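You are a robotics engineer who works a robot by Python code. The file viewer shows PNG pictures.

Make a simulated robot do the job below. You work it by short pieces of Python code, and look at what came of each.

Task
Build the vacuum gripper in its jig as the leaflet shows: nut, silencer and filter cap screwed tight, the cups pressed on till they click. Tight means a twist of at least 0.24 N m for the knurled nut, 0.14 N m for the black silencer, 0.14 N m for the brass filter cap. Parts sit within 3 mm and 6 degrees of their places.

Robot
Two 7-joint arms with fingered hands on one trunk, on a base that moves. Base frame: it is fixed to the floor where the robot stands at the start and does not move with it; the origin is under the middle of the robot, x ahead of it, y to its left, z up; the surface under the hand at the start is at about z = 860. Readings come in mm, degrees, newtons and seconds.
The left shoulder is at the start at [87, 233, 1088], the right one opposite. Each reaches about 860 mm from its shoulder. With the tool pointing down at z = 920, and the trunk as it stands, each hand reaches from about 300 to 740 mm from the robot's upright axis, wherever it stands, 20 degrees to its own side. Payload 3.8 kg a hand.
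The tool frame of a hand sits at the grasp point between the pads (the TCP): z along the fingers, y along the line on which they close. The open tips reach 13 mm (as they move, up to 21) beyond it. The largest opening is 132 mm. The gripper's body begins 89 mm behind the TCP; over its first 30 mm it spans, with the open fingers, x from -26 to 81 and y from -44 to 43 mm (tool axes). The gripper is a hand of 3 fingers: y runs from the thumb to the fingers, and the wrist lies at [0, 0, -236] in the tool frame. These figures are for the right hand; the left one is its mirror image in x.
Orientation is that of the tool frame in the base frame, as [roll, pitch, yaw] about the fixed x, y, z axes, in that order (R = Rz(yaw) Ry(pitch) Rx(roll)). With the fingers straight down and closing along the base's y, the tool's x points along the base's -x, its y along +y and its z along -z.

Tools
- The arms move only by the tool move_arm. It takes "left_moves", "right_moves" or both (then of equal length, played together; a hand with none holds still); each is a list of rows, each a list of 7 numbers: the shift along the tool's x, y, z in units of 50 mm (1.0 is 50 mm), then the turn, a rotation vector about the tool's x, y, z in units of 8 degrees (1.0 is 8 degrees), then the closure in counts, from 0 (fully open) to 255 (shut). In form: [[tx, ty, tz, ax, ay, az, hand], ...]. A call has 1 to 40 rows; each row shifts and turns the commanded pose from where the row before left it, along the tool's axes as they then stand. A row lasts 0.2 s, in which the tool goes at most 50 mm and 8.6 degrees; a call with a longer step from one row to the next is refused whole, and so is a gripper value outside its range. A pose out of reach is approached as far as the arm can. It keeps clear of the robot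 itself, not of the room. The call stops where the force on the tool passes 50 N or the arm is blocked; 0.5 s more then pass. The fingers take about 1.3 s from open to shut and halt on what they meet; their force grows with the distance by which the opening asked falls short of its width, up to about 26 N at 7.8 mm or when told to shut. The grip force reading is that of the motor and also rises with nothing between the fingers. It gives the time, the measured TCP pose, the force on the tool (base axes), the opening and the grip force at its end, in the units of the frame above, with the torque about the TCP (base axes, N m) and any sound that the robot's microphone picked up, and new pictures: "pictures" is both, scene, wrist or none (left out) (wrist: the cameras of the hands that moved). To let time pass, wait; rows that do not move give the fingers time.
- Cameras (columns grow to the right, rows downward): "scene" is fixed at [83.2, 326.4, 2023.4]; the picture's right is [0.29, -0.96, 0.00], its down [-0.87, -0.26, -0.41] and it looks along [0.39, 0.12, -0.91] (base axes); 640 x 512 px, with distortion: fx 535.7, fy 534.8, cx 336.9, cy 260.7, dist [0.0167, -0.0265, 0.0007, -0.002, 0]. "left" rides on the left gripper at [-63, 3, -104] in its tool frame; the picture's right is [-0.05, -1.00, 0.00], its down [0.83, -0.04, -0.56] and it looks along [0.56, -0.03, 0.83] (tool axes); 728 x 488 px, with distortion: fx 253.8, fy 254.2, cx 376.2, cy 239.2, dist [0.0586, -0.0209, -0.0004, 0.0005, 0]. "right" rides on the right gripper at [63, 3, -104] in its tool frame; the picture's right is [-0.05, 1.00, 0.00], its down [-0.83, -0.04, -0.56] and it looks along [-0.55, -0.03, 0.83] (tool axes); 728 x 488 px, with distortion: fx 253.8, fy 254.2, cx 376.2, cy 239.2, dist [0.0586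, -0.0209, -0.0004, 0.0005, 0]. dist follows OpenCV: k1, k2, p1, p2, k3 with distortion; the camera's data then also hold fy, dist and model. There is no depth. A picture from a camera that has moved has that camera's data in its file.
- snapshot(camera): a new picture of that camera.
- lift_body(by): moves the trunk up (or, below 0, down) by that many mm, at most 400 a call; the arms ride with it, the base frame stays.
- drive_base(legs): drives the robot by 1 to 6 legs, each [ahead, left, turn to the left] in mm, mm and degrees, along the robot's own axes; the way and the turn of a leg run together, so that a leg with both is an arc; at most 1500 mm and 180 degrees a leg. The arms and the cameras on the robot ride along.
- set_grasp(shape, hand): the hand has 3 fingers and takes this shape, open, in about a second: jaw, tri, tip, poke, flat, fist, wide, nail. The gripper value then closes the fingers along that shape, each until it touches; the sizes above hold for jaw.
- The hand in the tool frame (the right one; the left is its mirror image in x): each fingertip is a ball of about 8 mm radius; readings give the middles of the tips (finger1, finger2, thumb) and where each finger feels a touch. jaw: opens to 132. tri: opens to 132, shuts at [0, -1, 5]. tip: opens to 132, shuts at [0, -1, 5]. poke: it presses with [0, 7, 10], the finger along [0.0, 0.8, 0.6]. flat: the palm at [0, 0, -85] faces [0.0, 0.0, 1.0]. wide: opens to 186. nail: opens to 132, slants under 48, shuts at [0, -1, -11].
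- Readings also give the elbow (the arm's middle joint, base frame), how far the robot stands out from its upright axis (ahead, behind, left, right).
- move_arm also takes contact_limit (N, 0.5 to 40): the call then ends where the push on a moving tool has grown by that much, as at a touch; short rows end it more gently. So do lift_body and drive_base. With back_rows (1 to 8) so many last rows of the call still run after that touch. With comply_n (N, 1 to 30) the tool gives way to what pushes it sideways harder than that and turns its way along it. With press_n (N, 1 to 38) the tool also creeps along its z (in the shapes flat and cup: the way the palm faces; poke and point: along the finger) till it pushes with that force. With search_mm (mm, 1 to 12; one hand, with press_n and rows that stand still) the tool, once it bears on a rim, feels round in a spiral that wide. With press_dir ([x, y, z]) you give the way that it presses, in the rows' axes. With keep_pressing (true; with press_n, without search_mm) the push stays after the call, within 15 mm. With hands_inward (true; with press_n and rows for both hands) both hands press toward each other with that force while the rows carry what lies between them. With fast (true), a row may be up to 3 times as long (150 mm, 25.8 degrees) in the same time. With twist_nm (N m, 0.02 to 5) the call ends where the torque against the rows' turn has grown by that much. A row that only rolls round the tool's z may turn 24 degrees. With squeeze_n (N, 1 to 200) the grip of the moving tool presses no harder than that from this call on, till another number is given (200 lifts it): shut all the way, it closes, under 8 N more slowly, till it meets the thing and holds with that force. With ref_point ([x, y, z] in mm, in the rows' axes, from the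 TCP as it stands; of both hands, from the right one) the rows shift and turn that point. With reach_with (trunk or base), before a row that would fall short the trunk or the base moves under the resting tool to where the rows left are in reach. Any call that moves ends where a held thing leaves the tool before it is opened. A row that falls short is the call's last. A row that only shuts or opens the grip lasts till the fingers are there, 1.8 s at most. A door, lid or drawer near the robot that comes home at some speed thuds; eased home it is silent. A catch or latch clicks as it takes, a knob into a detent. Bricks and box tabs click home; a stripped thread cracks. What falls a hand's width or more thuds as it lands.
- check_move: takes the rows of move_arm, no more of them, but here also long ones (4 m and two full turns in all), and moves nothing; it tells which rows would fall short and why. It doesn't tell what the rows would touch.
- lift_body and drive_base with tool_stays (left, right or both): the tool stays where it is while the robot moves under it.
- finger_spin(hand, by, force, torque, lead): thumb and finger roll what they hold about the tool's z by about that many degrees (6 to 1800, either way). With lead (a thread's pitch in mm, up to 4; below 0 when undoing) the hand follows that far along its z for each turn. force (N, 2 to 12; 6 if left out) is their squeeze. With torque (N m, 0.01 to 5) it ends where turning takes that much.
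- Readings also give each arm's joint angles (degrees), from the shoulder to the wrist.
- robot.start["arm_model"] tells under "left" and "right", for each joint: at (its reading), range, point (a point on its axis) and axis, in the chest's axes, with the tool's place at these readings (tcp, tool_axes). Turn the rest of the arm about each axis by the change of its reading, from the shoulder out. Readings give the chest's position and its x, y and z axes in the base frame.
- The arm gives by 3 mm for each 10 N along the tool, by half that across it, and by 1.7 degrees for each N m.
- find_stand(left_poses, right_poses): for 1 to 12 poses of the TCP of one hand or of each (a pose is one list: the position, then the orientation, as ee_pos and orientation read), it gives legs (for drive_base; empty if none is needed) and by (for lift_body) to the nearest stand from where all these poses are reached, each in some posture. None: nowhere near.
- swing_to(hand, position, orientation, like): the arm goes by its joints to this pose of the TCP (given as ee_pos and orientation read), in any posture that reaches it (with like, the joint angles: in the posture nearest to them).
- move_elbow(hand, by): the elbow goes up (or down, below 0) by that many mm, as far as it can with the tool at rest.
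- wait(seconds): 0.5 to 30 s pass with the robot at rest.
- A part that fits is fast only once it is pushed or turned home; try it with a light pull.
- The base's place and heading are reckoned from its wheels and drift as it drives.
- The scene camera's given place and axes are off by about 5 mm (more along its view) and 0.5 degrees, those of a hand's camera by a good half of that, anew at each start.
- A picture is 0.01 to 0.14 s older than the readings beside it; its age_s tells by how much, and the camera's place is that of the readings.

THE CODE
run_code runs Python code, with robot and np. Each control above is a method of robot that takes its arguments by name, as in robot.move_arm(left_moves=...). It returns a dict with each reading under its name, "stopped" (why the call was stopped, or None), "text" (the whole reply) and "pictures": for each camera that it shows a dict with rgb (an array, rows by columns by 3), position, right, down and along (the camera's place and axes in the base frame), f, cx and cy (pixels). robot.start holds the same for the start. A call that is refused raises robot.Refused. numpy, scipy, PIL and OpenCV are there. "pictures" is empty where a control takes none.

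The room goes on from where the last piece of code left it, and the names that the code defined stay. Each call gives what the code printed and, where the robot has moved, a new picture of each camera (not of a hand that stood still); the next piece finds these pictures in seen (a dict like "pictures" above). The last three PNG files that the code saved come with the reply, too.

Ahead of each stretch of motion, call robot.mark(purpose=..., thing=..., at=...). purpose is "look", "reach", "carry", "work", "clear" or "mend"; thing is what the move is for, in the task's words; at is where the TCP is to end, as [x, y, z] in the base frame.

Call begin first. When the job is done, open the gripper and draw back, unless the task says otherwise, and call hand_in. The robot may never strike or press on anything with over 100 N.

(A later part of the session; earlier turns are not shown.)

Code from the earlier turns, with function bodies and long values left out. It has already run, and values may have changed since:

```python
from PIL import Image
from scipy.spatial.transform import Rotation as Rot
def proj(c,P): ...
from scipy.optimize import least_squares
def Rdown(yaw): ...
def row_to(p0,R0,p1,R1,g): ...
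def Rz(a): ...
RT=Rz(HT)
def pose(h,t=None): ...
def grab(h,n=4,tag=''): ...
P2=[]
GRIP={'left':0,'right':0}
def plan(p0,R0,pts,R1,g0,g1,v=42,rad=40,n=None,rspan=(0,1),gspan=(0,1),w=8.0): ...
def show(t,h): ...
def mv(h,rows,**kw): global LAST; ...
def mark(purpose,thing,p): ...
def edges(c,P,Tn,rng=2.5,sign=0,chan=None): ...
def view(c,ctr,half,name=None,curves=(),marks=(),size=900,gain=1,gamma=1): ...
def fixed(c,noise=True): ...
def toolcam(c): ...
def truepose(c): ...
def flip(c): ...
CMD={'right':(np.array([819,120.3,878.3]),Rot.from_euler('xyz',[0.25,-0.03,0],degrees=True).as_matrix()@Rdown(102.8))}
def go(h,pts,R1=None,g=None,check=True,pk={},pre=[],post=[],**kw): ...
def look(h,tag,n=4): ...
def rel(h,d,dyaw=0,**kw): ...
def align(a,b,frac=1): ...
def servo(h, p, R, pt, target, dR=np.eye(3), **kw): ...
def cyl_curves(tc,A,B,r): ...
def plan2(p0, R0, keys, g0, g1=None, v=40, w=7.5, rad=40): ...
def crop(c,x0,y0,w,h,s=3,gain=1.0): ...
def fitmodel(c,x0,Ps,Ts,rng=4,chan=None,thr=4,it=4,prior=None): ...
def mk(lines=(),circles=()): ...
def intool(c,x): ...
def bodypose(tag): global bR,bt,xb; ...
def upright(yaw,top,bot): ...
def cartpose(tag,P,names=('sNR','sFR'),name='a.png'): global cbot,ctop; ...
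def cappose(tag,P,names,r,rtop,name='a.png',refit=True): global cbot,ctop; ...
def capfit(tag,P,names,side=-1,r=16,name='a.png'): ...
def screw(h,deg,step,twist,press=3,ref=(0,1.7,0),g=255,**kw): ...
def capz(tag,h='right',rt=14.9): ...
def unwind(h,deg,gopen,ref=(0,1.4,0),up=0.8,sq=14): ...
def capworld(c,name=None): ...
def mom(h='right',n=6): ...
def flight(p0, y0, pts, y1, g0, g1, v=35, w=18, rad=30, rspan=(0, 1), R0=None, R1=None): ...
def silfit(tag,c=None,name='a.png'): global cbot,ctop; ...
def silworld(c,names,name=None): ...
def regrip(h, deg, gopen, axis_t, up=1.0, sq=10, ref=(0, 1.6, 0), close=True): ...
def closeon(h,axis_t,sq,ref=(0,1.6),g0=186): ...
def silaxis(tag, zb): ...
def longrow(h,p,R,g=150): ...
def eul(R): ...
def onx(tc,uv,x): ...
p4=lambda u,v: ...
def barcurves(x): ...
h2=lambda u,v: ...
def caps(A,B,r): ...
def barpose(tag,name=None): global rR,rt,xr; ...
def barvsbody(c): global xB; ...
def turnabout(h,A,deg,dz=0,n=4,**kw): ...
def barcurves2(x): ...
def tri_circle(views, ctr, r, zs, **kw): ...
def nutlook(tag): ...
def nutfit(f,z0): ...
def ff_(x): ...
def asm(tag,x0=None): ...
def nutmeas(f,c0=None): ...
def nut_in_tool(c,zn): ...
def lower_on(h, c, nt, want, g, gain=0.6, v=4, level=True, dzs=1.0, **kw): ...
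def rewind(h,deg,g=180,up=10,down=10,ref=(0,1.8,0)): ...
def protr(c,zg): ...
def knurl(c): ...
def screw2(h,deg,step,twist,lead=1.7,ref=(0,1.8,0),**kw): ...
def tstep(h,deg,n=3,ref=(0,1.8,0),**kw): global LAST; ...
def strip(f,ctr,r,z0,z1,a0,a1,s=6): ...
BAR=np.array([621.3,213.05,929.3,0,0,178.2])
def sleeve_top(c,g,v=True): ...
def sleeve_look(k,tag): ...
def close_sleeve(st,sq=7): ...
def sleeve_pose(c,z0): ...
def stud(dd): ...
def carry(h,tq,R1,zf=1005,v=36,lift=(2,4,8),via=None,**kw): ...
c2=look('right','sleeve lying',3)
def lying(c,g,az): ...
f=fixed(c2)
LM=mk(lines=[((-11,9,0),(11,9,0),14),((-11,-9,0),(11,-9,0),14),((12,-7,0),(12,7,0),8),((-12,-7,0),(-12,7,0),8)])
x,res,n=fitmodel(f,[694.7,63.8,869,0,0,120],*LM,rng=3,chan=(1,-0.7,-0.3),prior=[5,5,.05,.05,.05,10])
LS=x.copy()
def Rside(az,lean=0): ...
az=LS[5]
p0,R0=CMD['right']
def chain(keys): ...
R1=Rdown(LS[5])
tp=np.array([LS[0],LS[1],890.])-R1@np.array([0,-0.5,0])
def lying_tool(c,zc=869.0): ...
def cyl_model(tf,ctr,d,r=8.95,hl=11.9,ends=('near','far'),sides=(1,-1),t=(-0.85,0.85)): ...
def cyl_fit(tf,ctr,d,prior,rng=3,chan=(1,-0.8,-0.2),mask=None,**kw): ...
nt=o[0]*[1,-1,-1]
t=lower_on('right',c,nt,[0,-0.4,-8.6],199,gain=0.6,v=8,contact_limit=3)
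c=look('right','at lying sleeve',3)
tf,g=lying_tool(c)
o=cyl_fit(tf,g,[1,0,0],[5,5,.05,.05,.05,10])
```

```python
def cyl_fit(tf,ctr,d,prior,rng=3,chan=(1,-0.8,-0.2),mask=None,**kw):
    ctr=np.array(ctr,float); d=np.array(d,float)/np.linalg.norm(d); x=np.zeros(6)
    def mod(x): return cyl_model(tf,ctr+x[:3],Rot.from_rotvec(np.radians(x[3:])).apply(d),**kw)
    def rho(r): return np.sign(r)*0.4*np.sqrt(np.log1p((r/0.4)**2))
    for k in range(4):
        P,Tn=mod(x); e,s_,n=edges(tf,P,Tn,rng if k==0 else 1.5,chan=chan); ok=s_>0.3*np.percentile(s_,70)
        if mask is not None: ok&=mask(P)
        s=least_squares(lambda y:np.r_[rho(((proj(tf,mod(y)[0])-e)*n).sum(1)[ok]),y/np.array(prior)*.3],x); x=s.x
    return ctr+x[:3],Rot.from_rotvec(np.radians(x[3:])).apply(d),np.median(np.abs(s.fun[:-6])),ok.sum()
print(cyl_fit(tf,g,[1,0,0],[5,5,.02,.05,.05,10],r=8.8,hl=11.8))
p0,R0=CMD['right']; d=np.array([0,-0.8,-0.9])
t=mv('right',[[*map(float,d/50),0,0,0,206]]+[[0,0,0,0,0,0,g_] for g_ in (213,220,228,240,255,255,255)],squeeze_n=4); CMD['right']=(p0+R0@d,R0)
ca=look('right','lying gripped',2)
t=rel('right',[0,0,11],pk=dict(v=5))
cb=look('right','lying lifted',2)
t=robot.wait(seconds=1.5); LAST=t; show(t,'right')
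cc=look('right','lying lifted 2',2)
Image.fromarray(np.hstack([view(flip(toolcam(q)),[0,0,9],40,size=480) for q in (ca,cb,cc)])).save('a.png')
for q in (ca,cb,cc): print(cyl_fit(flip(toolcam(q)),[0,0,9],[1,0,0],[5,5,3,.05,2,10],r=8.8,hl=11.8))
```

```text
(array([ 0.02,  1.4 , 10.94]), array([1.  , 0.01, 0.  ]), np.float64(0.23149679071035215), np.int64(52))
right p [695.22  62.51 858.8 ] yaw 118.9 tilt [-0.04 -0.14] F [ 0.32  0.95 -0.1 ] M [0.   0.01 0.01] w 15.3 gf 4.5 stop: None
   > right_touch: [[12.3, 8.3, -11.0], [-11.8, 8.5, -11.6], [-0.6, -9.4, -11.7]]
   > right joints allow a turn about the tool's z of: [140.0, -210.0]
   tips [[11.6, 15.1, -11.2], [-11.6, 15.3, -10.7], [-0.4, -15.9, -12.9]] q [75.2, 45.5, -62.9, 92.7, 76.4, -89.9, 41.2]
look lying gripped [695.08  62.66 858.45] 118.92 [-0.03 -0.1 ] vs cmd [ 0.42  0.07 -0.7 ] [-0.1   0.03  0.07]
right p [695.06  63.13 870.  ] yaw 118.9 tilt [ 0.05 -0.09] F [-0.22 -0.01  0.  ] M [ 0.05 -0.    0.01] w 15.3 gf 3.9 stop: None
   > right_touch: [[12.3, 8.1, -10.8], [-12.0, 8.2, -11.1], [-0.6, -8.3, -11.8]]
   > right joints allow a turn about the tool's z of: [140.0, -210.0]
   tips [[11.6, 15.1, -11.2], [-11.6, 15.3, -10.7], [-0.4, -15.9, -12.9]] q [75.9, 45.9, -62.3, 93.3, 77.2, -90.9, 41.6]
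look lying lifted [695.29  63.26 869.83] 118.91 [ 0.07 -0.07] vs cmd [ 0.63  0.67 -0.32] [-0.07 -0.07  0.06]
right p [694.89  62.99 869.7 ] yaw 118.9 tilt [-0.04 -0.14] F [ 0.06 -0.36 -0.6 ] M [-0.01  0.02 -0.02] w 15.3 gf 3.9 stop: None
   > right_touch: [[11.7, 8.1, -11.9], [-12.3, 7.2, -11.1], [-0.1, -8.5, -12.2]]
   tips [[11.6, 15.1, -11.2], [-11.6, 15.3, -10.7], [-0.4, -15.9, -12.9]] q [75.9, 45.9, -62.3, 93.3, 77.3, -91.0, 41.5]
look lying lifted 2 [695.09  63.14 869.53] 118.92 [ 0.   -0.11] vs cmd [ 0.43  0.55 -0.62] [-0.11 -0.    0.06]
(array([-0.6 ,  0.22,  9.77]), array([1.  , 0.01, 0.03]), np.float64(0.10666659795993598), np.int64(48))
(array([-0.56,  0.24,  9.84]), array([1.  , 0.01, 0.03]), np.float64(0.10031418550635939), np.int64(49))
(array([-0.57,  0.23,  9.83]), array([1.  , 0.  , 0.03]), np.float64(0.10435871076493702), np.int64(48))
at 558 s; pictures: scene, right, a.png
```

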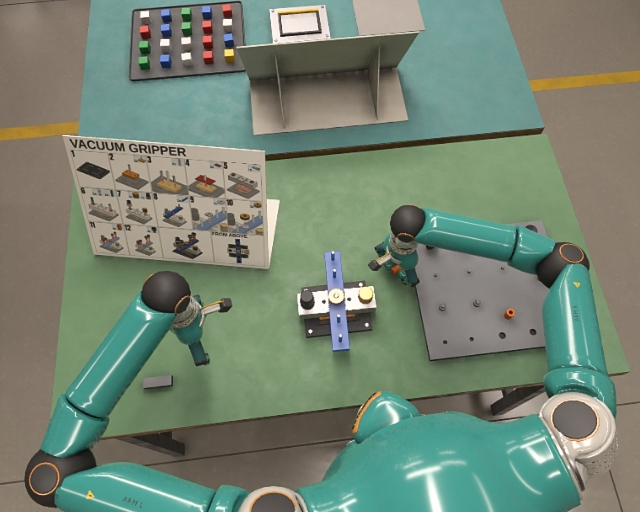

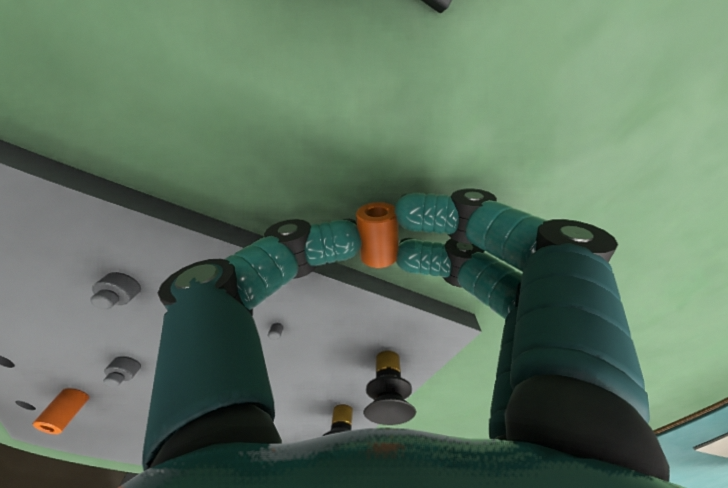

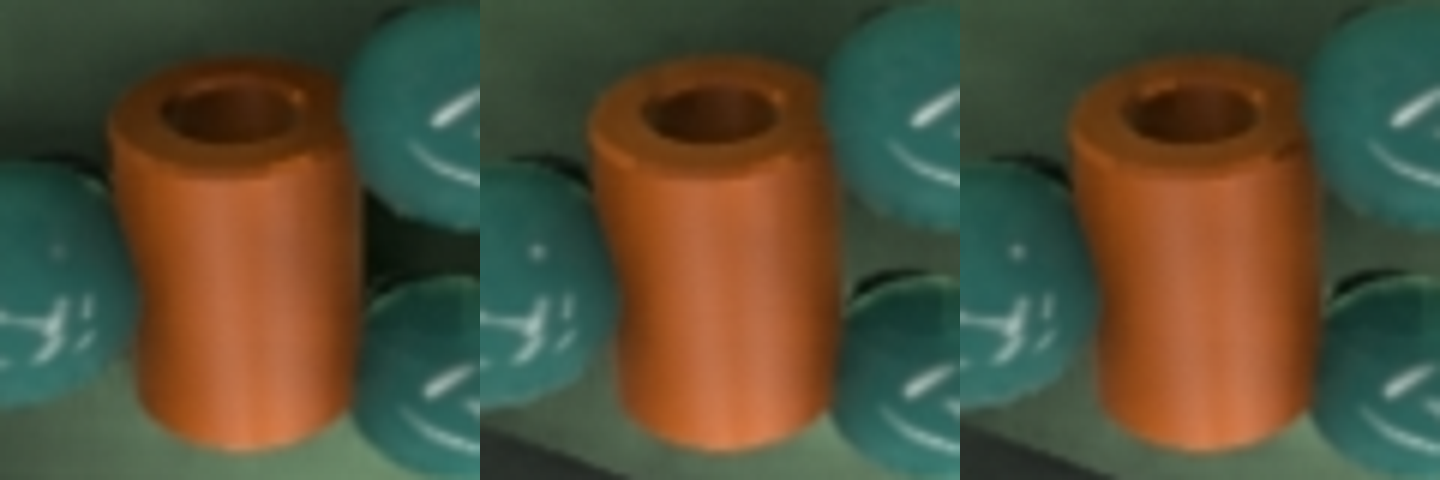

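```python
SC=np.array([-0.3,-0.25,-10.1]); S=stud(96); Rs=Rside(120)
tp=S+[0,0,27]-Rs@SC
p0,R0=CMD['right']
keys=[([696,64,915],Rside(119,86)),([702,100,972],Rside(119.5,52)),([713,175,992],Rside(120,12)),(tp,Rs)]
rows,poses=plan2(p0,R0,keys,255,v=18,w=5.0,rad=35)
print(len(rows),robot.check_move(right_moves=rows)['text'][:25])
mark('carry','sleeve',tp-[0,0,28])
t=mv('right',rows); CMD['right']=pose('right') if t['stopped'] else (tp,Rs)
print('elbow',RT.T@np.array(t['right_elbow']))
c=look('right','sleeve upright',3)
Image.fromarray(c['rgb']).resize((1456,976),Image.BICUBIC).save('b.png')
print(cyl_fit(flip(toolcam(c)),[0,0,9.8],[1,0,0],[5,5,3,.05,2,10],r=8.8,hl=11.8))
```

```text
21 every row is in reach
rig
right p [712.55 218.4  990.2 ] yaw 298.2 tilt [-29.7  60.3] F [ 0.19 -0.31 -0.6 ] M [-0.    0.02 -0.03] w 14.6 gf 4.1 stop: None
   > right_touch: [[11.3, 9.0, -10.5], [-11.1, 7.9, -11.9], [0.9, -8.0, -12.4]]
   > right joints allow a turn about the tool's z of: [180.0, -170.0]
   tips [[11.6, 15.1, -11.2], [-11.6, 15.3, -10.7], [-0.5, -15.3, -12.6]] q [69.0, 20.2, -28.0, 35.3, 131.2, -94.3, -4.4]
elbow [ 557.06  -94.89 1034.3 ]
look sleeve upright [711.96 219.12 990.23] 300.07 [-29.75  60.25] vs cmd [-0.46  0.21 -0.27] [ 0.11  0.06 -0.25]
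(array([-1.33, -0.15,  9.61]), array([ 1.  , -0.04,  0.01]), np.float64(0.09370653939016713), np.int64(44))
at 563 s; pictures: scene, right, b.png
```

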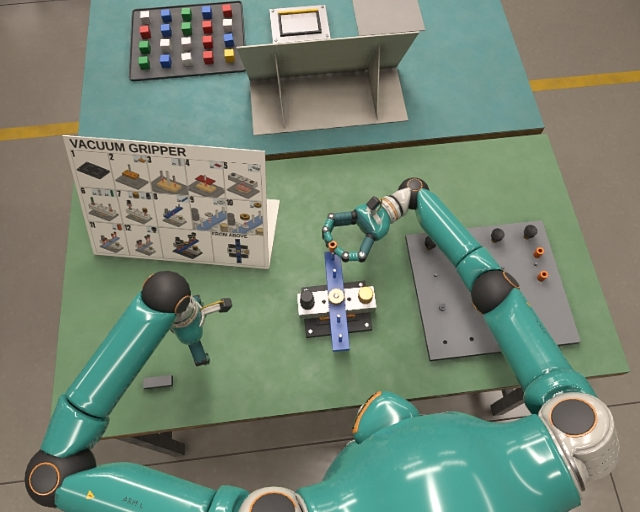

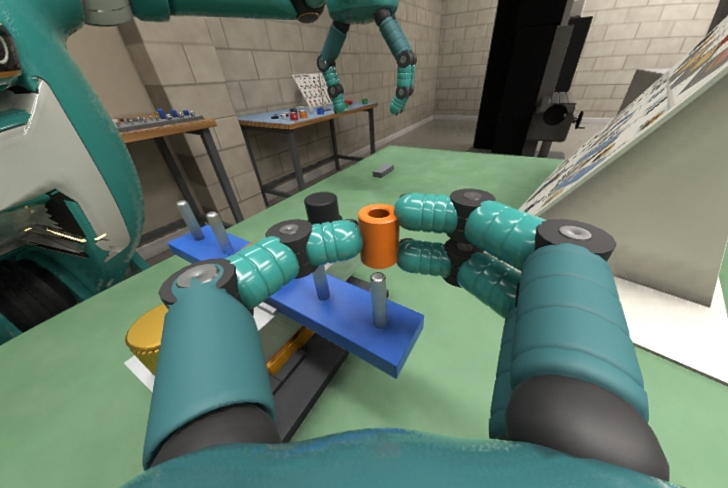

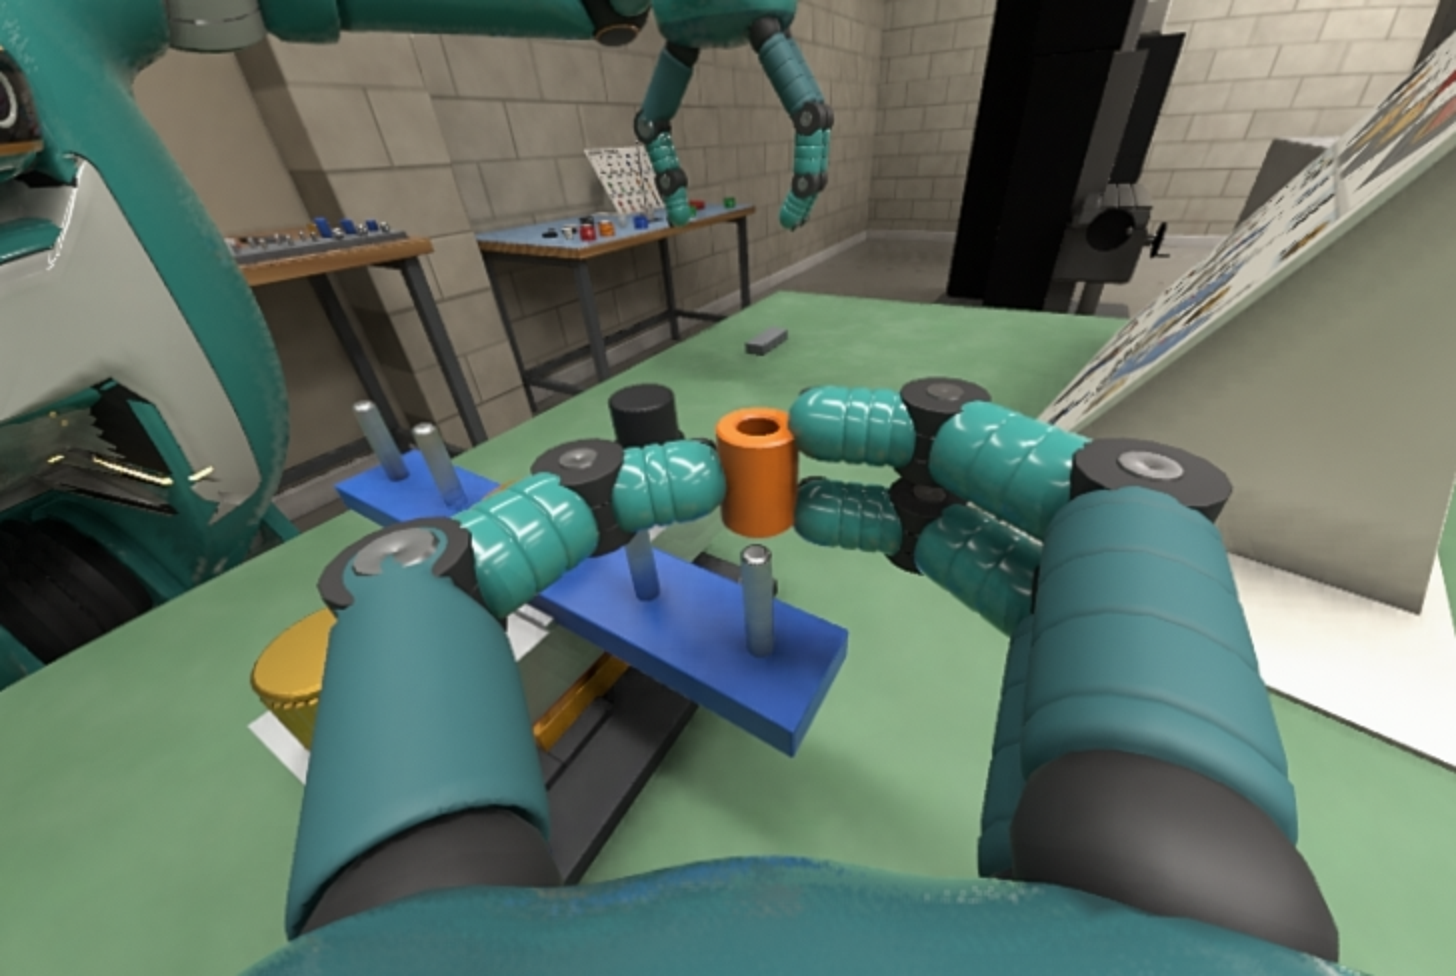

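```python
def side_meas(c,sc0):
    f=fixed(c); p,R=truepose(c); tf=flip(toolcam(c))
    o=cyl_fit(tf,sc0*[1,-1,-1],[1,0,0],[5,5,.3,.05,1,10],r=8.8,hl=11.8)
    ctr=p+R@(o[0]*[1,-1,-1]); ax=R@(o[1]*[1,-1,-1]); bot=ctr-11.8*ax
    # bar end model (bar frame: x toward far end), translation only + yaw
    Rb=Rz(BAR[5]-180)
    Ps,Ts=mk(lines=[((62,-18,-12),(113,-18,-12),14),((115,-16,-12),(115,16,-12),10),((115,-16,-.4),(115,16,-.4),10),((66,18,-.4),(82,18,-.4),5),((100,18,-.4),(113,18,-.4),5)])
    Ps=Ps@Rb.T; Ts=Ts@Rb.T
    for dd,t_ in ((96,(-0.8,0.3)),(53,(-0.8,0.0))):
        P_,T_=cyl_model(f,BAR[:3]+Rb@np.array([dd,0,17]),[0,0,1],r=4.0,hl=17,ends=(),t=t_); Ps=np.vstack([Ps,P_-BAR[:3]]); Ts=np.vstack([Ts,T_])
    x=np.zeros(4)
    def mod(x): return Ps@Rz(x[3]).T+BAR[:3]+x[:3]-(Rz(x[3])-np.eye(3))@Rb@np.array([96,0,0.])
    rho=lambda r:np.sign(r)*0.4*np.sqrt(np.log1p((r/0.4)**2))
    for k in range(4):
        e,s_,n=edges(f,mod(x),Ts,3.5 if k==0 else 1.5); ok=s_>0.15*np.percentile(s_,70)
        s=least_squares(lambda y:np.r_[rho(((proj(f,mod(y))-e)*n).sum(1)[ok]),y/np.array([3,3,.6,.3])*.3],x); x=s.x
    S=stud(96)+x[:3]
    print('sleeve',np.round(o[0]*[1,-1,-1],2),'axis',np.round(ax,3),'bottom',np.round(bot,2),'| bar shift',np.round(x,2),'res %.2f'%np.median(np.abs(s.fun[:-4])),'stud',np.round(S,2))
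    print('err world',np.round(S-bot,2),'tool',np.round(R.T@(S-bot),2))
    I=view(f,S,(75,85),'a.png',curves=[cyl_curves(f,bot,ctr+11.8*ax,8.8),cyl_curves(f,S-[0,0,33.9],S,4)],marks=list(mod(x)[:44:2]),size=1020)
    return p,R,o[0]*[1,-1,-1],ax,bot,S
p,R,sc,ax,bot,S=side_meas(c,np.array([-1.1,0,-10.0]))
```

```text
sleeve [-1.27  0.15 -9.71] axis [0.04 0.01 1.  ] bottom [716.46 210.61 977.15] | bar shift [-1.28 -0.83  0.94 -0.05] res 0.20 stud [715.98 209.21 964.14]
err world [ -0.48  -1.41 -13.01] tool [-13.01  -1.11  -1.01]
a.png origin (303, 193) scale 6
at 563 s; pictures: a.png
```

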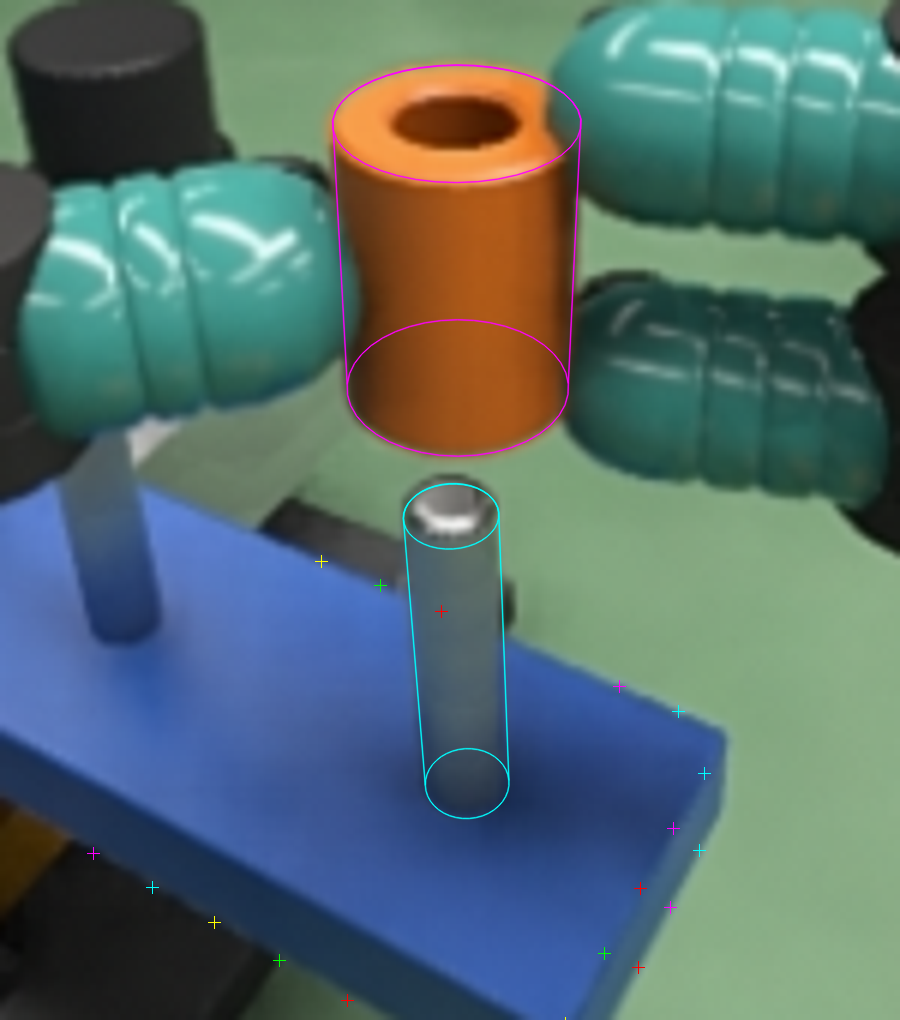

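```python
dR=align(ax,np.array([0,0,1.]))
err=S-bot+R@np.array([0,0,0.3]); d=np.r_[err[:2]*0.6,-9.0]
bt=R.T@(bot-p)
t=servo('right',p,R,bt,bot+d,dR,pk=dict(v=3),contact_limit=2)
c=look('right','sleeve at stud',3); p,R,sc,ax,bot,S=side_meas(c,np.array([-1.27,0.15,-9.8]))
```

```text
right p [711.49 217.02 980.2 ] yaw 196.8 tilt [-29.79  60.21] F [-1.3   0.04  0.3 ] M [-0.   -0.03 -0.01] w 14.1 gf 3.9 stop: None
   > right_touch: [[10.7, 9.0, -11.5], [-11.6, 8.2, -12.3], [-0.3, -7.3, -12.3]]
   > right joints allow a turn about the tool's z of: [190.0, -160.0]
   tips [[12.2, 13.5, -11.1], [-11.6, 15.3, -10.7], [-0.5, -15.3, -12.6]] q [68.7, 19.9, -28.0, 34.3, 130.3, -94.7, -7.6]
look sleeve at stud [711.94 217.96 980.31] 196.14 [-29.76  60.23] vs cmd [ 0.4  -0.09 -1.12] [-0.11  0.06 -0.23]
sleeve [-1.3   0.1  -9.69] axis [-0.01  0.    1.  ] bottom [716.96 209.6  967.3 ] | bar shift [-0.24 -1.48  1.2  -0.52] res 0.27 stud [717.01 208.55 964.4 ]
err world [ 0.05 -1.04 -2.9 ] tool [-2.89 -0.58 -0.9 ]
a.png origin (303, 177) scale 6
at 565 s; pictures: scene, right, a.png
```

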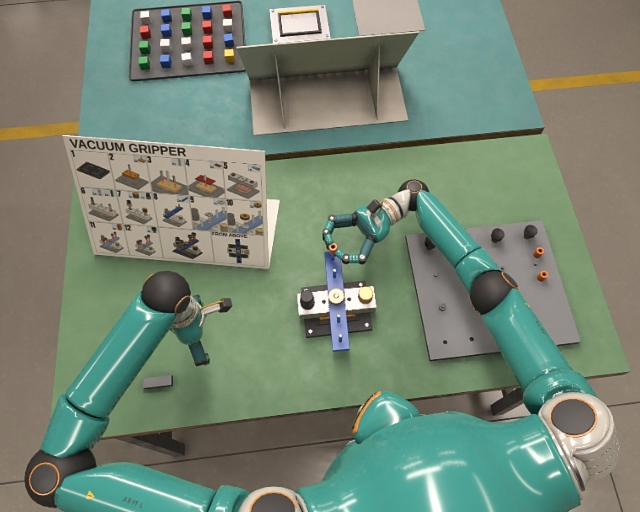

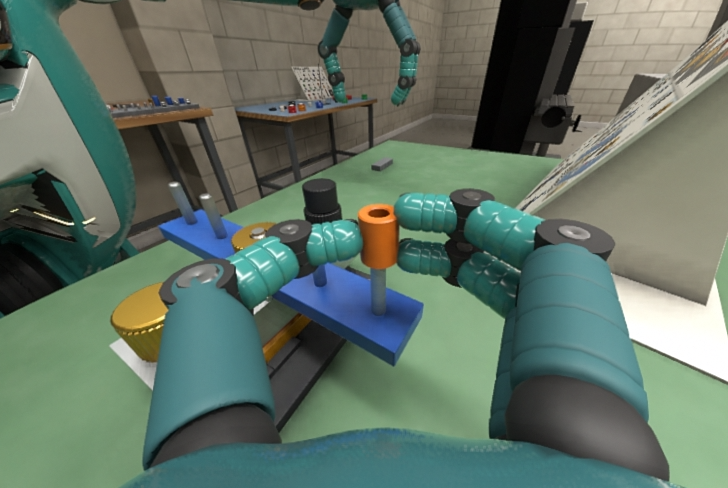

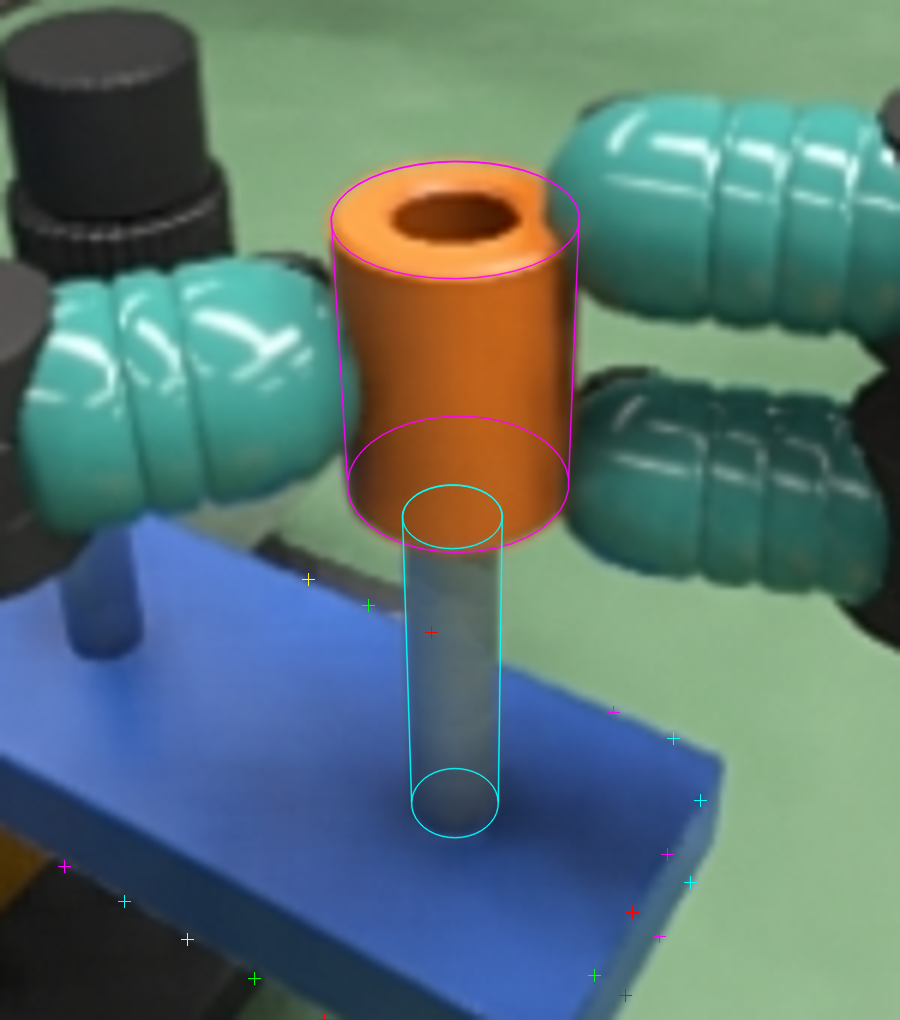

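```python
p0,R0=CMD['right']; dd=R0@np.array([0,-0.3,-0.3])
t=go('right',[p0+dd+[0,0,-0.8],p0+dd+[0,0,-22]],pk=dict(v=1.5,rad=0.3),contact_limit=1.8)
c=look('right','sleeve on stud',3); p,R,sc,ax,bot,S=side_meas(c,np.array([-1.27,0.15,-9.8]))
```

```text
right p [711.62 217.07 976.7 ] yaw 196.0 tilt [-29.59  60.41] F [-0.76  0.01 -0.5 ] M [ 0.    0.01 -0.01] w 14.0 gf 4.5 stop: stopped in row 6 (right hand): the force on the tool changed by as much as was asked; the commanded pose now lies on the row's line, as far along as the tool got
   > right_touch: [[10.7, 8.8, -10.7], [-10.4, 7.7, -11.8], [-0.5, -8.6, -13.7]]
   > right joints allow a turn about the tool's z of: [190.0, -160.0]
   > stopped in row 6 (right hand): the force on the tool changed by as much as was asked; the commanded pose now lies on the row's line, as far along as the tool got
   tips [[12.2, 13.5, -11.1], [-11.6, 15.3, -10.7], [-0.5, -15.3, -12.6]] q [68.6, 19.6, -27.9, 33.9, 130.0, -94.9, -8.1]
   CMD reset
look sleeve on stud [712.11 217.56 976.44] 196.08 [-29.63  60.36] vs cmd [ 0.49  0.49 -0.26] [-0.01  0.04  0.04]
sleeve [-0.76  0.05 -9.78] axis [-0.01 -0.01  1.  ] bottom [717.18 209.21 963.97] | bar shift [ 0.78 -1.76  1.08 -0.65] res 0.27 stud [718.03 208.27 964.28]
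err world [ 0.86 -0.94  0.31] tool [ 0.29  0.29 -1.24]
a.png origin (305, 172) scale 6
at 566 s; pictures: scene, right, a.png
```

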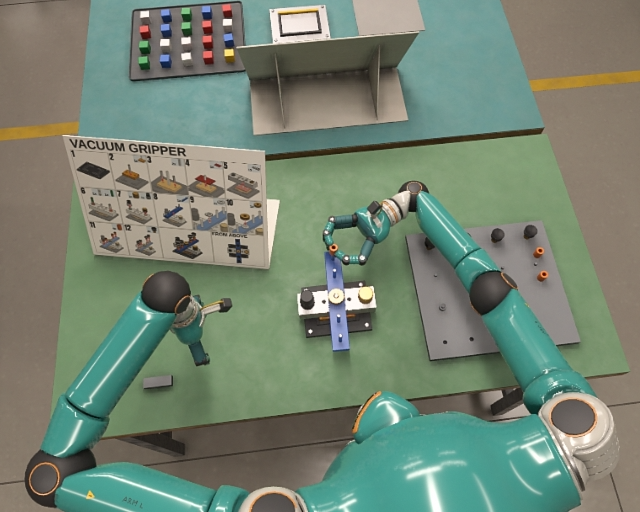

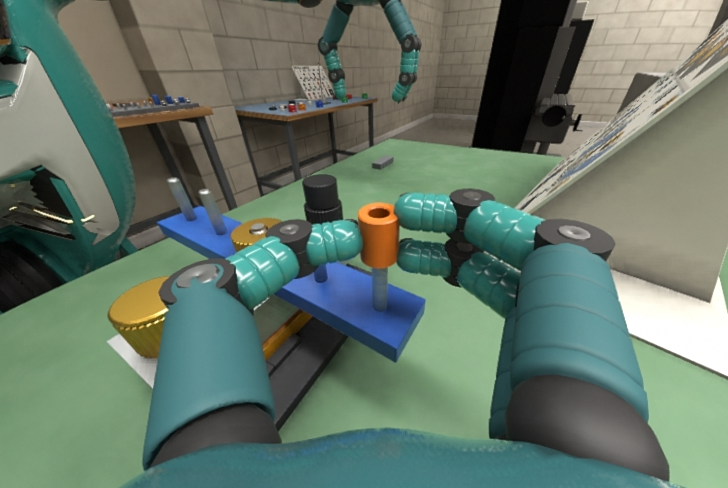

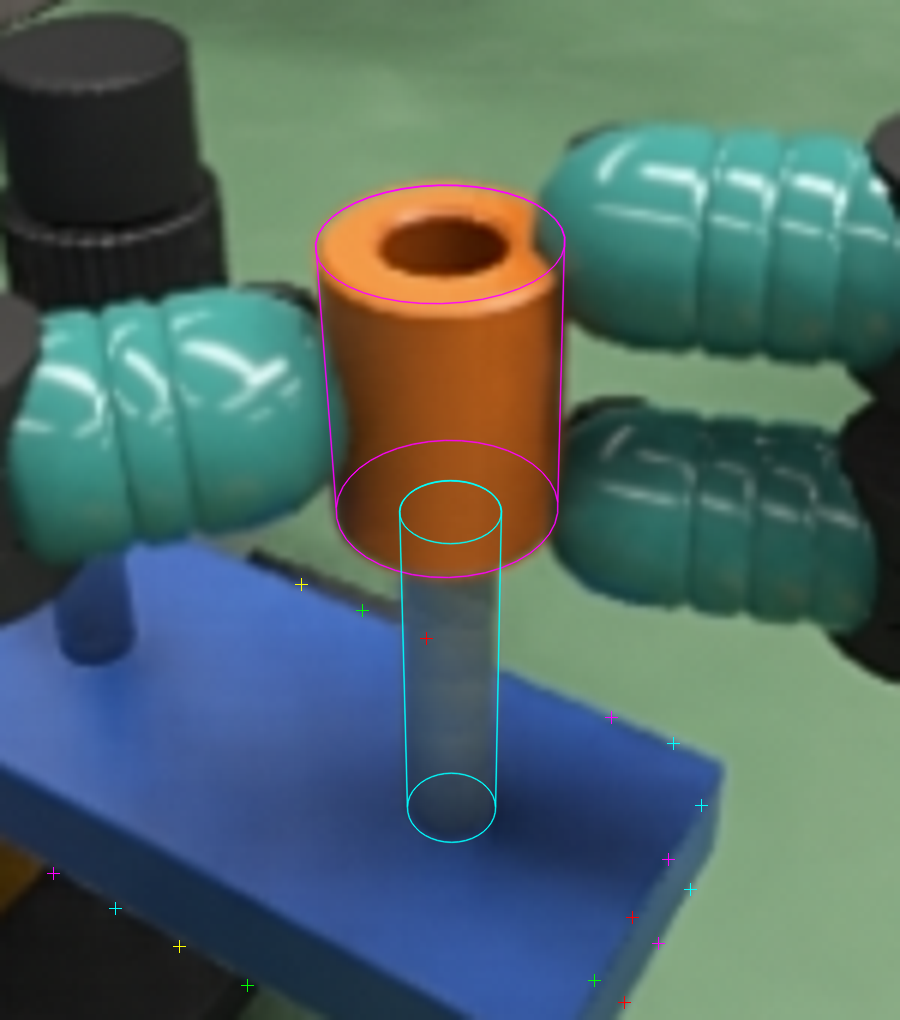

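```python
def sleeve_side(c,sc0,prior=[3,3,2,.05,12,10]):
    tf=flip(toolcam(c)); ctr=sc0*[1,-1,-1]; x=np.zeros(6)
    rho=lambda r:np.sign(r)*0.4*np.sqrt(np.log1p((r/0.4)**2))
    def mod(x):
        Rr=Rot.from_rotvec(np.radians(x[3:])); d=Rr.apply([1,0,0]); cc=ctr+x[:3]
        P,Tn=cyl_model(tf,cc,d,r=8.9,hl=11.85)
        e1,e2=Rr.apply([0,1,0]),Rr.apply([0,0,1]); a=np.radians(np.arange(0,360,15)); top=cc+11.85*d
        H=top+4.75*(np.outer(np.cos(a),e1)+np.outer(np.sin(a),e2)); TH=-np.outer(np.sin(a),e1)+np.outer(np.cos(a),e2)
        return np.vstack([P,H]),np.vstack([Tn,TH]),cc,d
    for k in range(5):
        P,Tn,cc,d=mod(x); e,s_,n=edges(tf,P[:-24],Tn[:-24],2.5 if k==0 else 1.2,chan=(1,-0.8,-0.2)); e2,s2,n2=edges(tf,P[-24:],Tn[-24:],2.5 if k==0 else 1.2)
        ok=np.r_[s_>0.3*np.percentile(s_,70),s2>0.3*np.percentile(s2,70)]; e=np.vstack([e,e2]); n=np.vstack([n,n2])
        s=least_squares(lambda y:np.r_[rho(((proj(tf,mod(y)[0])-e)*n).sum(1)[ok]),y/np.array(prior)*.3],x); x=s.x
    P,Tn,cc,d=mod(x); F_=np.array([1,-1,-1.])
    print(c['tag'],'ctr',np.round(cc*F_,2),'axis',np.round(d*F_,3),'bot',np.round((cc-11.85*d)*F_,2),'res %.2f'%np.median(np.abs(s.fun[:-6])))
    return cc*F_,d*F_,view(tf,cc,28,curves=[cyl_curves(tf,cc-11.85*d,cc+11.85*d,8.9),np.vstack([P[-24:],P[-24:-23]])],size=448)
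tags={cc['tag']:cc for cc in P2}
ims=[sleeve_side(tags[k],np.array([-0.8,0,-10.]))[2] for k in ('lying lifted 2','sleeve upright','sleeve at stud','sleeve on stud')]
print('ref',truepose(tags['at lying sleeve'])[0][2]-869); sleeve_side(tags['at lying sleeve'],np.array([0,-1.4,-10.9]))
Image.fromarray(np.vstack([np.hstack(ims[:2]),np.hstack(ims[2:])])).save('a.png')
```

```text
lying lifted 2 ctr [-1.1  -0.28 -8.97] axis [ 1.   -0.01 -0.01] bot [-12.95  -0.18  -8.87] res 0.18
sleeve upright ctr [-1.87  0.12 -8.73] axis [1.   0.04 0.01] bot [-13.72  -0.32  -8.83] res 0.12
sleeve at stud ctr [-1.81  0.08 -8.82] axis [1.   0.03 0.02] bot [-13.65  -0.32  -9.07] res 0.18
sleeve on stud ctr [-1.34  0.08 -9.  ] axis [ 1.    0.04 -0.04] bot [-13.18  -0.34  -8.57] res 0.20
ref -10.946593813665004
at lying sleeve ctr [-0.9  -1.48 -9.47] axis [ 1.   -0.01 -0.  ] bot [-12.75  -1.32  -9.42] res 0.13
at 566 s; pictures: a.png
```

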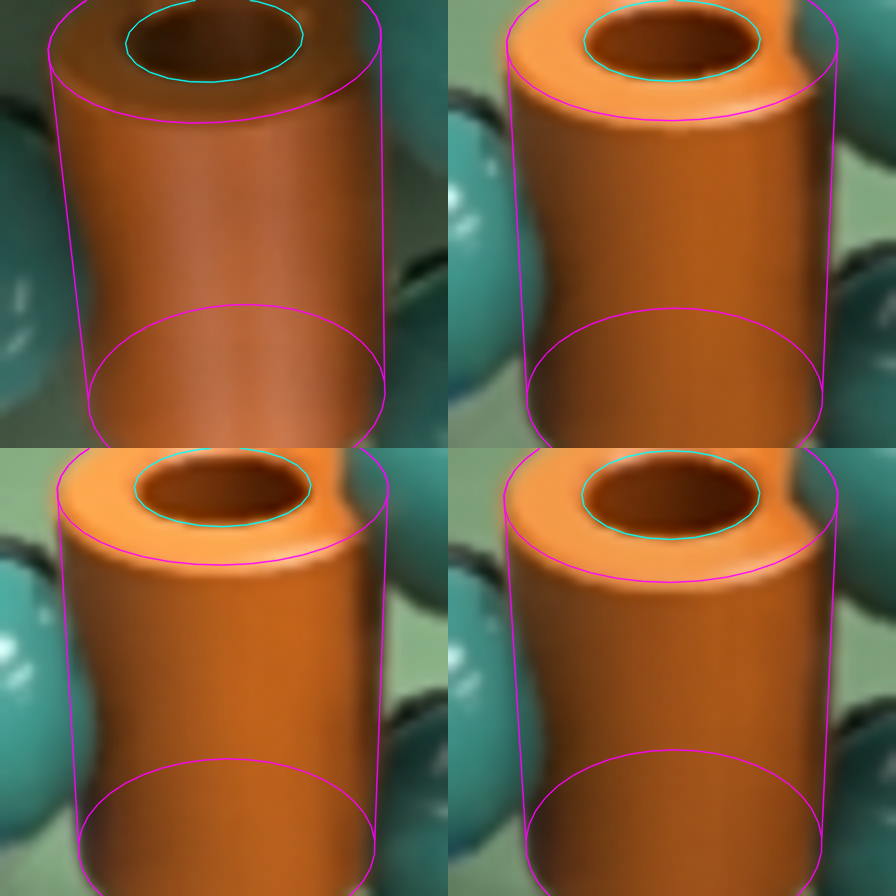

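```python
p0,R0=CMD['right']; dd=R0@np.array([0,0.1,0.7])
rows=[[float(v) for v in row_to(p0,R0,p0+dd+[0,0,0.4],R0,255)],[0,0,0,0,0,0,255]]+plan(p0+dd,R0,[p0+dd+[0,0,-19]],R0,255,255,v=1.3)
t=mv('right',rows,contact_limit=2.0); CMD['right']=pose('right')
c=look('right','sleeve on stud 2',3); p,R,sc,ax,bot,S=side_meas(c,np.array([-0.8,0.1,-10.3])); _=sleeve_side(c,np.array([-0.8,0,-10.]))
```

```text
right p [713.12 216.5  959.3 ] yaw 196.6 tilt [-29.69  60.31] F [-0.9   1.17  0.1 ] M [ 0.01  0.01 -0.02] w 13.1 gf 4.4 stop: None
   > right_touch: [[10.5, 8.4, -10.3], [-11.1, 8.6, -10.5], [0.3, -9.3, -11.4]]
   > right joints allow a turn about the tool's z of: [190.0, -160.0]
   tips [[12.2, 13.5, -11.1], [-11.8, 14.0, -10.8], [-0.2, -15.9, -11.9]] q [70.4, 17.4, -28.1, 26.1, 129.1, -97.4, -12.8]
look sleeve on stud 2 [712.9  217.81 958.94] 196.49 [-29.72  60.28] vs cmd [-0.22  1.31 -0.36] [-0.   -0.02  0.03]
sleeve [-0.43 -0.39 -9.5 ] axis [ 0.   -0.01  1.  ] bottom [717.24 209.44 946.78] | bar shift [ 0.15 -0.72 -1.63 -0.04] res 0.31 stud [717.4  209.31 961.57]
err world [ 0.17 -0.12 14.8 ] tool [14.78  0.64 -0.32]
a.png origin (303, 143) scale 6
sleeve on stud 2 ctr [-1.24 -0.44 -8.27] axis [ 1.    0.04 -0.02] bot [-13.08  -0.88  -8.06] res 0.17
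at 570 s; pictures: scene, right, a.png
```

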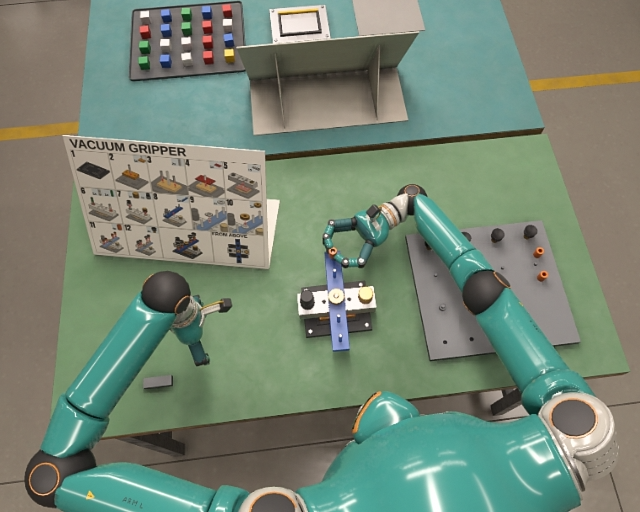

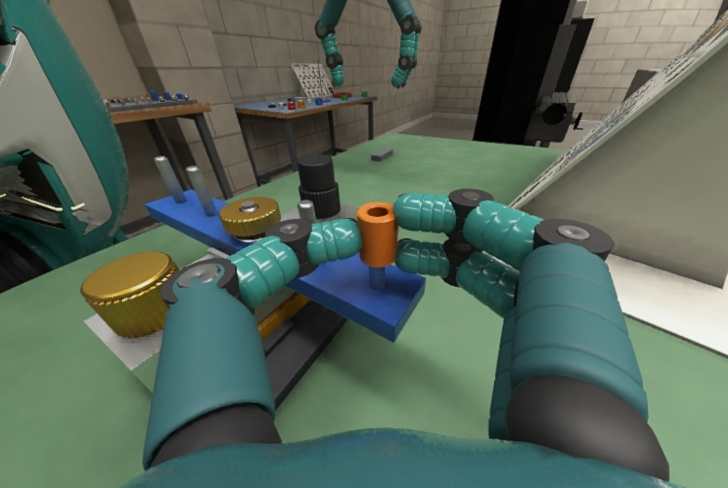

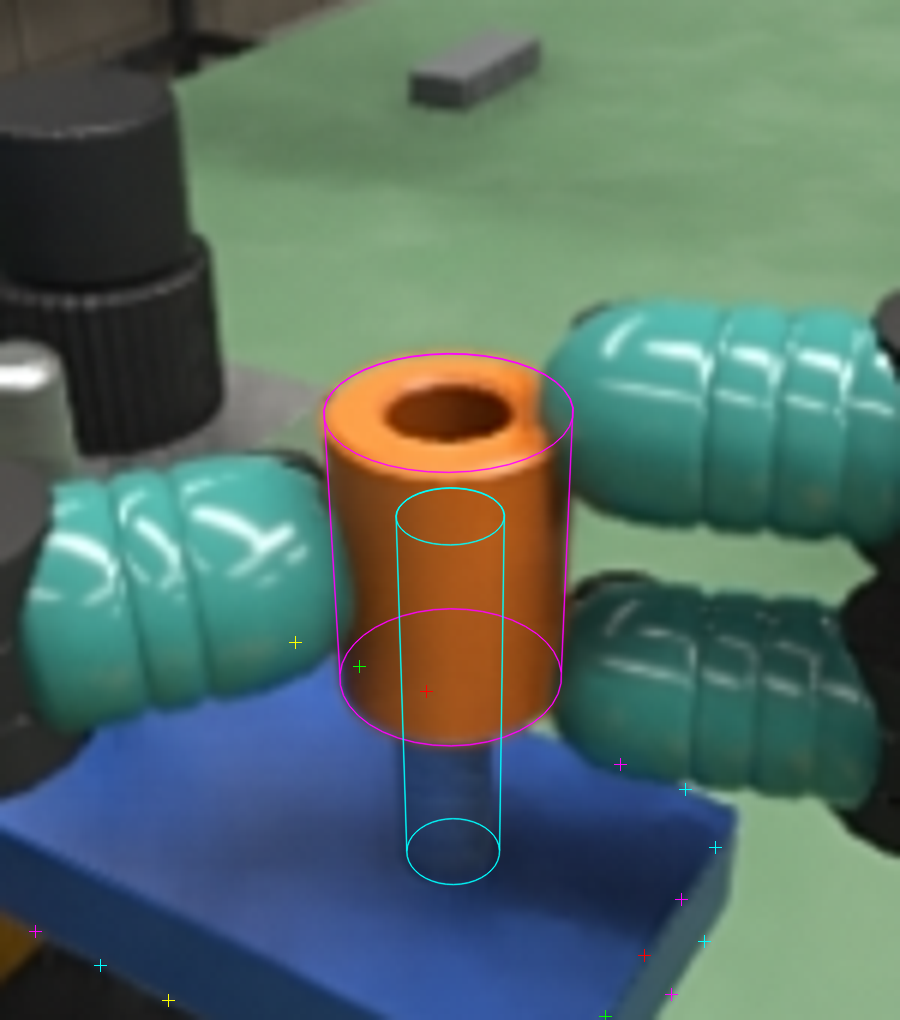

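```python
mark('work','bar',CMD['right'][0]+[0,4,0])
t=rel('right',[0,4.2,-1.0],pk=dict(n=6),contact_limit=2.5)
t2=robot.wait(seconds=0.5) if False else None
c=look('right','bar squared',3)
cs=grab('scene',4,'bar squared')
Image.fromarray(np.hstack([crop(q,130,130,330,260,2) for q in (tags['sleeve on stud 2'] if 'sleeve on stud 2' in tags else P2[-3],c)])).save('b.png')
f=fixed(c)
def bar_side(c):
    f=fixed(c); Ps,Ts=mk(lines=[((62,-18,-12),(113,-18,-12),14),((115,-16,-12),(115,16,-12),10),((115,-16,-.4),(115,16,-.4),10),((100,18,-.4),(113,18,-.4),5),((-113,-18,-12),(-60,-18,-12),12),((-115,-16,-.4),(-115,16,-.4),6)])
    for dd in (-96,-53):
        P_,T_=cyl_model(f,BAR[:3]+Rz(BAR[5]-180)@np.array([dd,0,17]),[0,0,1],r=4.0,hl=17,ends=(),t=(0.0,0.8)); Ps=np.vstack([Ps,(P_-BAR[:3])@Rz(BAR[5]-180)]); Ts=np.vstack([Ts,T_])
    x,res,n=fitmodel(f,np.r_[BAR[:3],0,0,BAR[5]-179.5],Ps,Ts,rng=4,prior=[3,3,.05,.02,.02,5]); print(c['tag'],x,res,n); return x
x0=bar_side(P2[-3]); x1=bar_side(c)
```

```text
right p [713.11 219.9  958.4 ] yaw 196.4 tilt [-29.79  60.21] F [-2.39 -0.68 -0.5 ] M [ 0.03 -0.01  0.01] w 13.0 gf 3.5 stop: stopped in row 6 (right hand): the force on the tool changed by as much as was asked; the commanded pose now lies on the row's line, as far along as the tool got
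   > right_touch: [[10.8, 8.4, -10.6], [-10.6, 6.4, -11.0], [-0.2, -9.1, -12.3]]
   > right joints allow a turn about the tool's z of: [190.0, -160.0]
   > stopped in row 6 (right hand): the force on the tool changed by as much as was asked; the commanded pose now lies on the row's line, as far along as the tool got
   tips [[12.2, 13.5, -11.1], [-11.8, 14.0, -10.8], [-0.2, -15.9, -11.9]] q [71.3, 16.6, -28.1, 23.7, 128.8, -97.9, -13.8]
   CMD reset
look bar squared [712.87 220.84 957.8 ] 196.59 [-29.77  60.22] vs cmd [-0.24  0.93 -0.6 ] [ 0.03 -0.06 -0.02]
sleeve on stud 2 [621.43 212.8  927.49  -0.     0.01  -1.93] 0.1886152988672773 96
bar squared [621.56 213.23 928.79  -0.01   0.    -1.  ] 0.19918278508037163 101
at 572 s; pictures: scene, b.png
```

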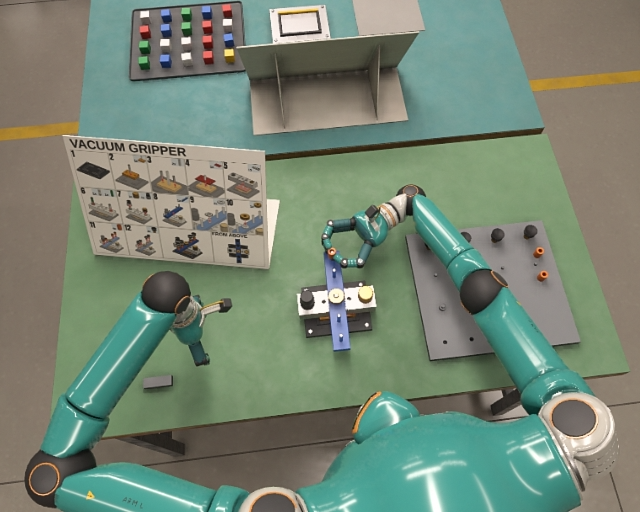

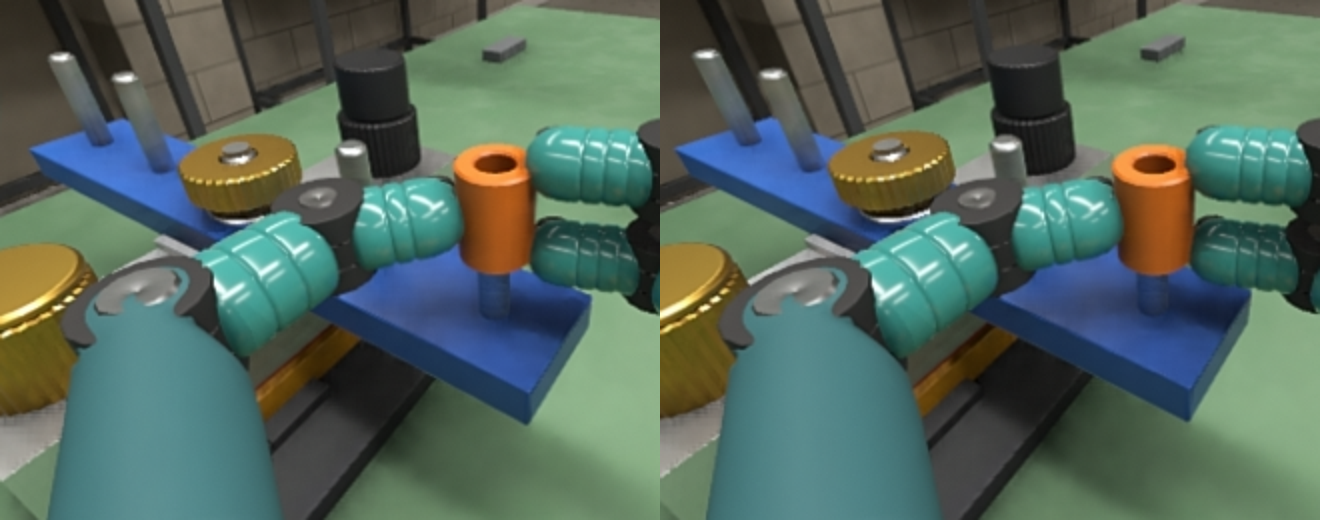

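```python
mark('clear','sleeve',[700,90,1000])
p0,R0=CMD['right']
pre=[[0,-0.3/50,-0.8/50,0,0,0,215],[0,0,0,0,0,0,200],[0,0,0,0,0,0,190]]
pm=p0+R0@np.array([0,-0.3,-0.8])
keys=[(pm+[2,-3,42],Rside(120,5)),([712,165,1012],Rside(128,40)),([690,70,1005],Rdown(150))]
rows,poses=plan2(pm,R0,keys,190,170,v=28,w=7.5,rad=30)
rows=pre+rows
print(len(rows),robot.check_move(right_moves=rows)['text'][:25])
t=mv('right',rows); CMD['right']=poses[-1]
print([l for l in t['text'].split('\n') if 'heard' in l])
c=look('right','sl1 home',3)
Image.fromarray(c['rgb']).resize((1456,976),Image.BICUBIC).save('b.png')
```

```text
18 every row is in reach
rig
right p [ 689.35   71.4  1006.5 ] yaw 150.0 tilt [0.25 0.43] F [-0.77  1.22  0.9 ] M [-0.   -0.01 -0.02] w 42.1 gf 0.1 stop: None
   > right joints allow a turn about the tool's z of: [160.0, -180.0]
   tips [[12.2, 28.4, -11.3], [-12.0, 28.9, -10.7], [-0.6, -29.0, -12.3]] q [88.5, 49.2, -57.8, 95.0, 89.5, -100.9, 13.5]
[]
look sl1 home [ 689.82   71.58 1006.04] 150.03 [0.24 0.46] vs cmd [-0.18  1.58  1.04] [ 0.46 -0.24  0.03]
at 578 s; pictures: scene, right, b.png
```

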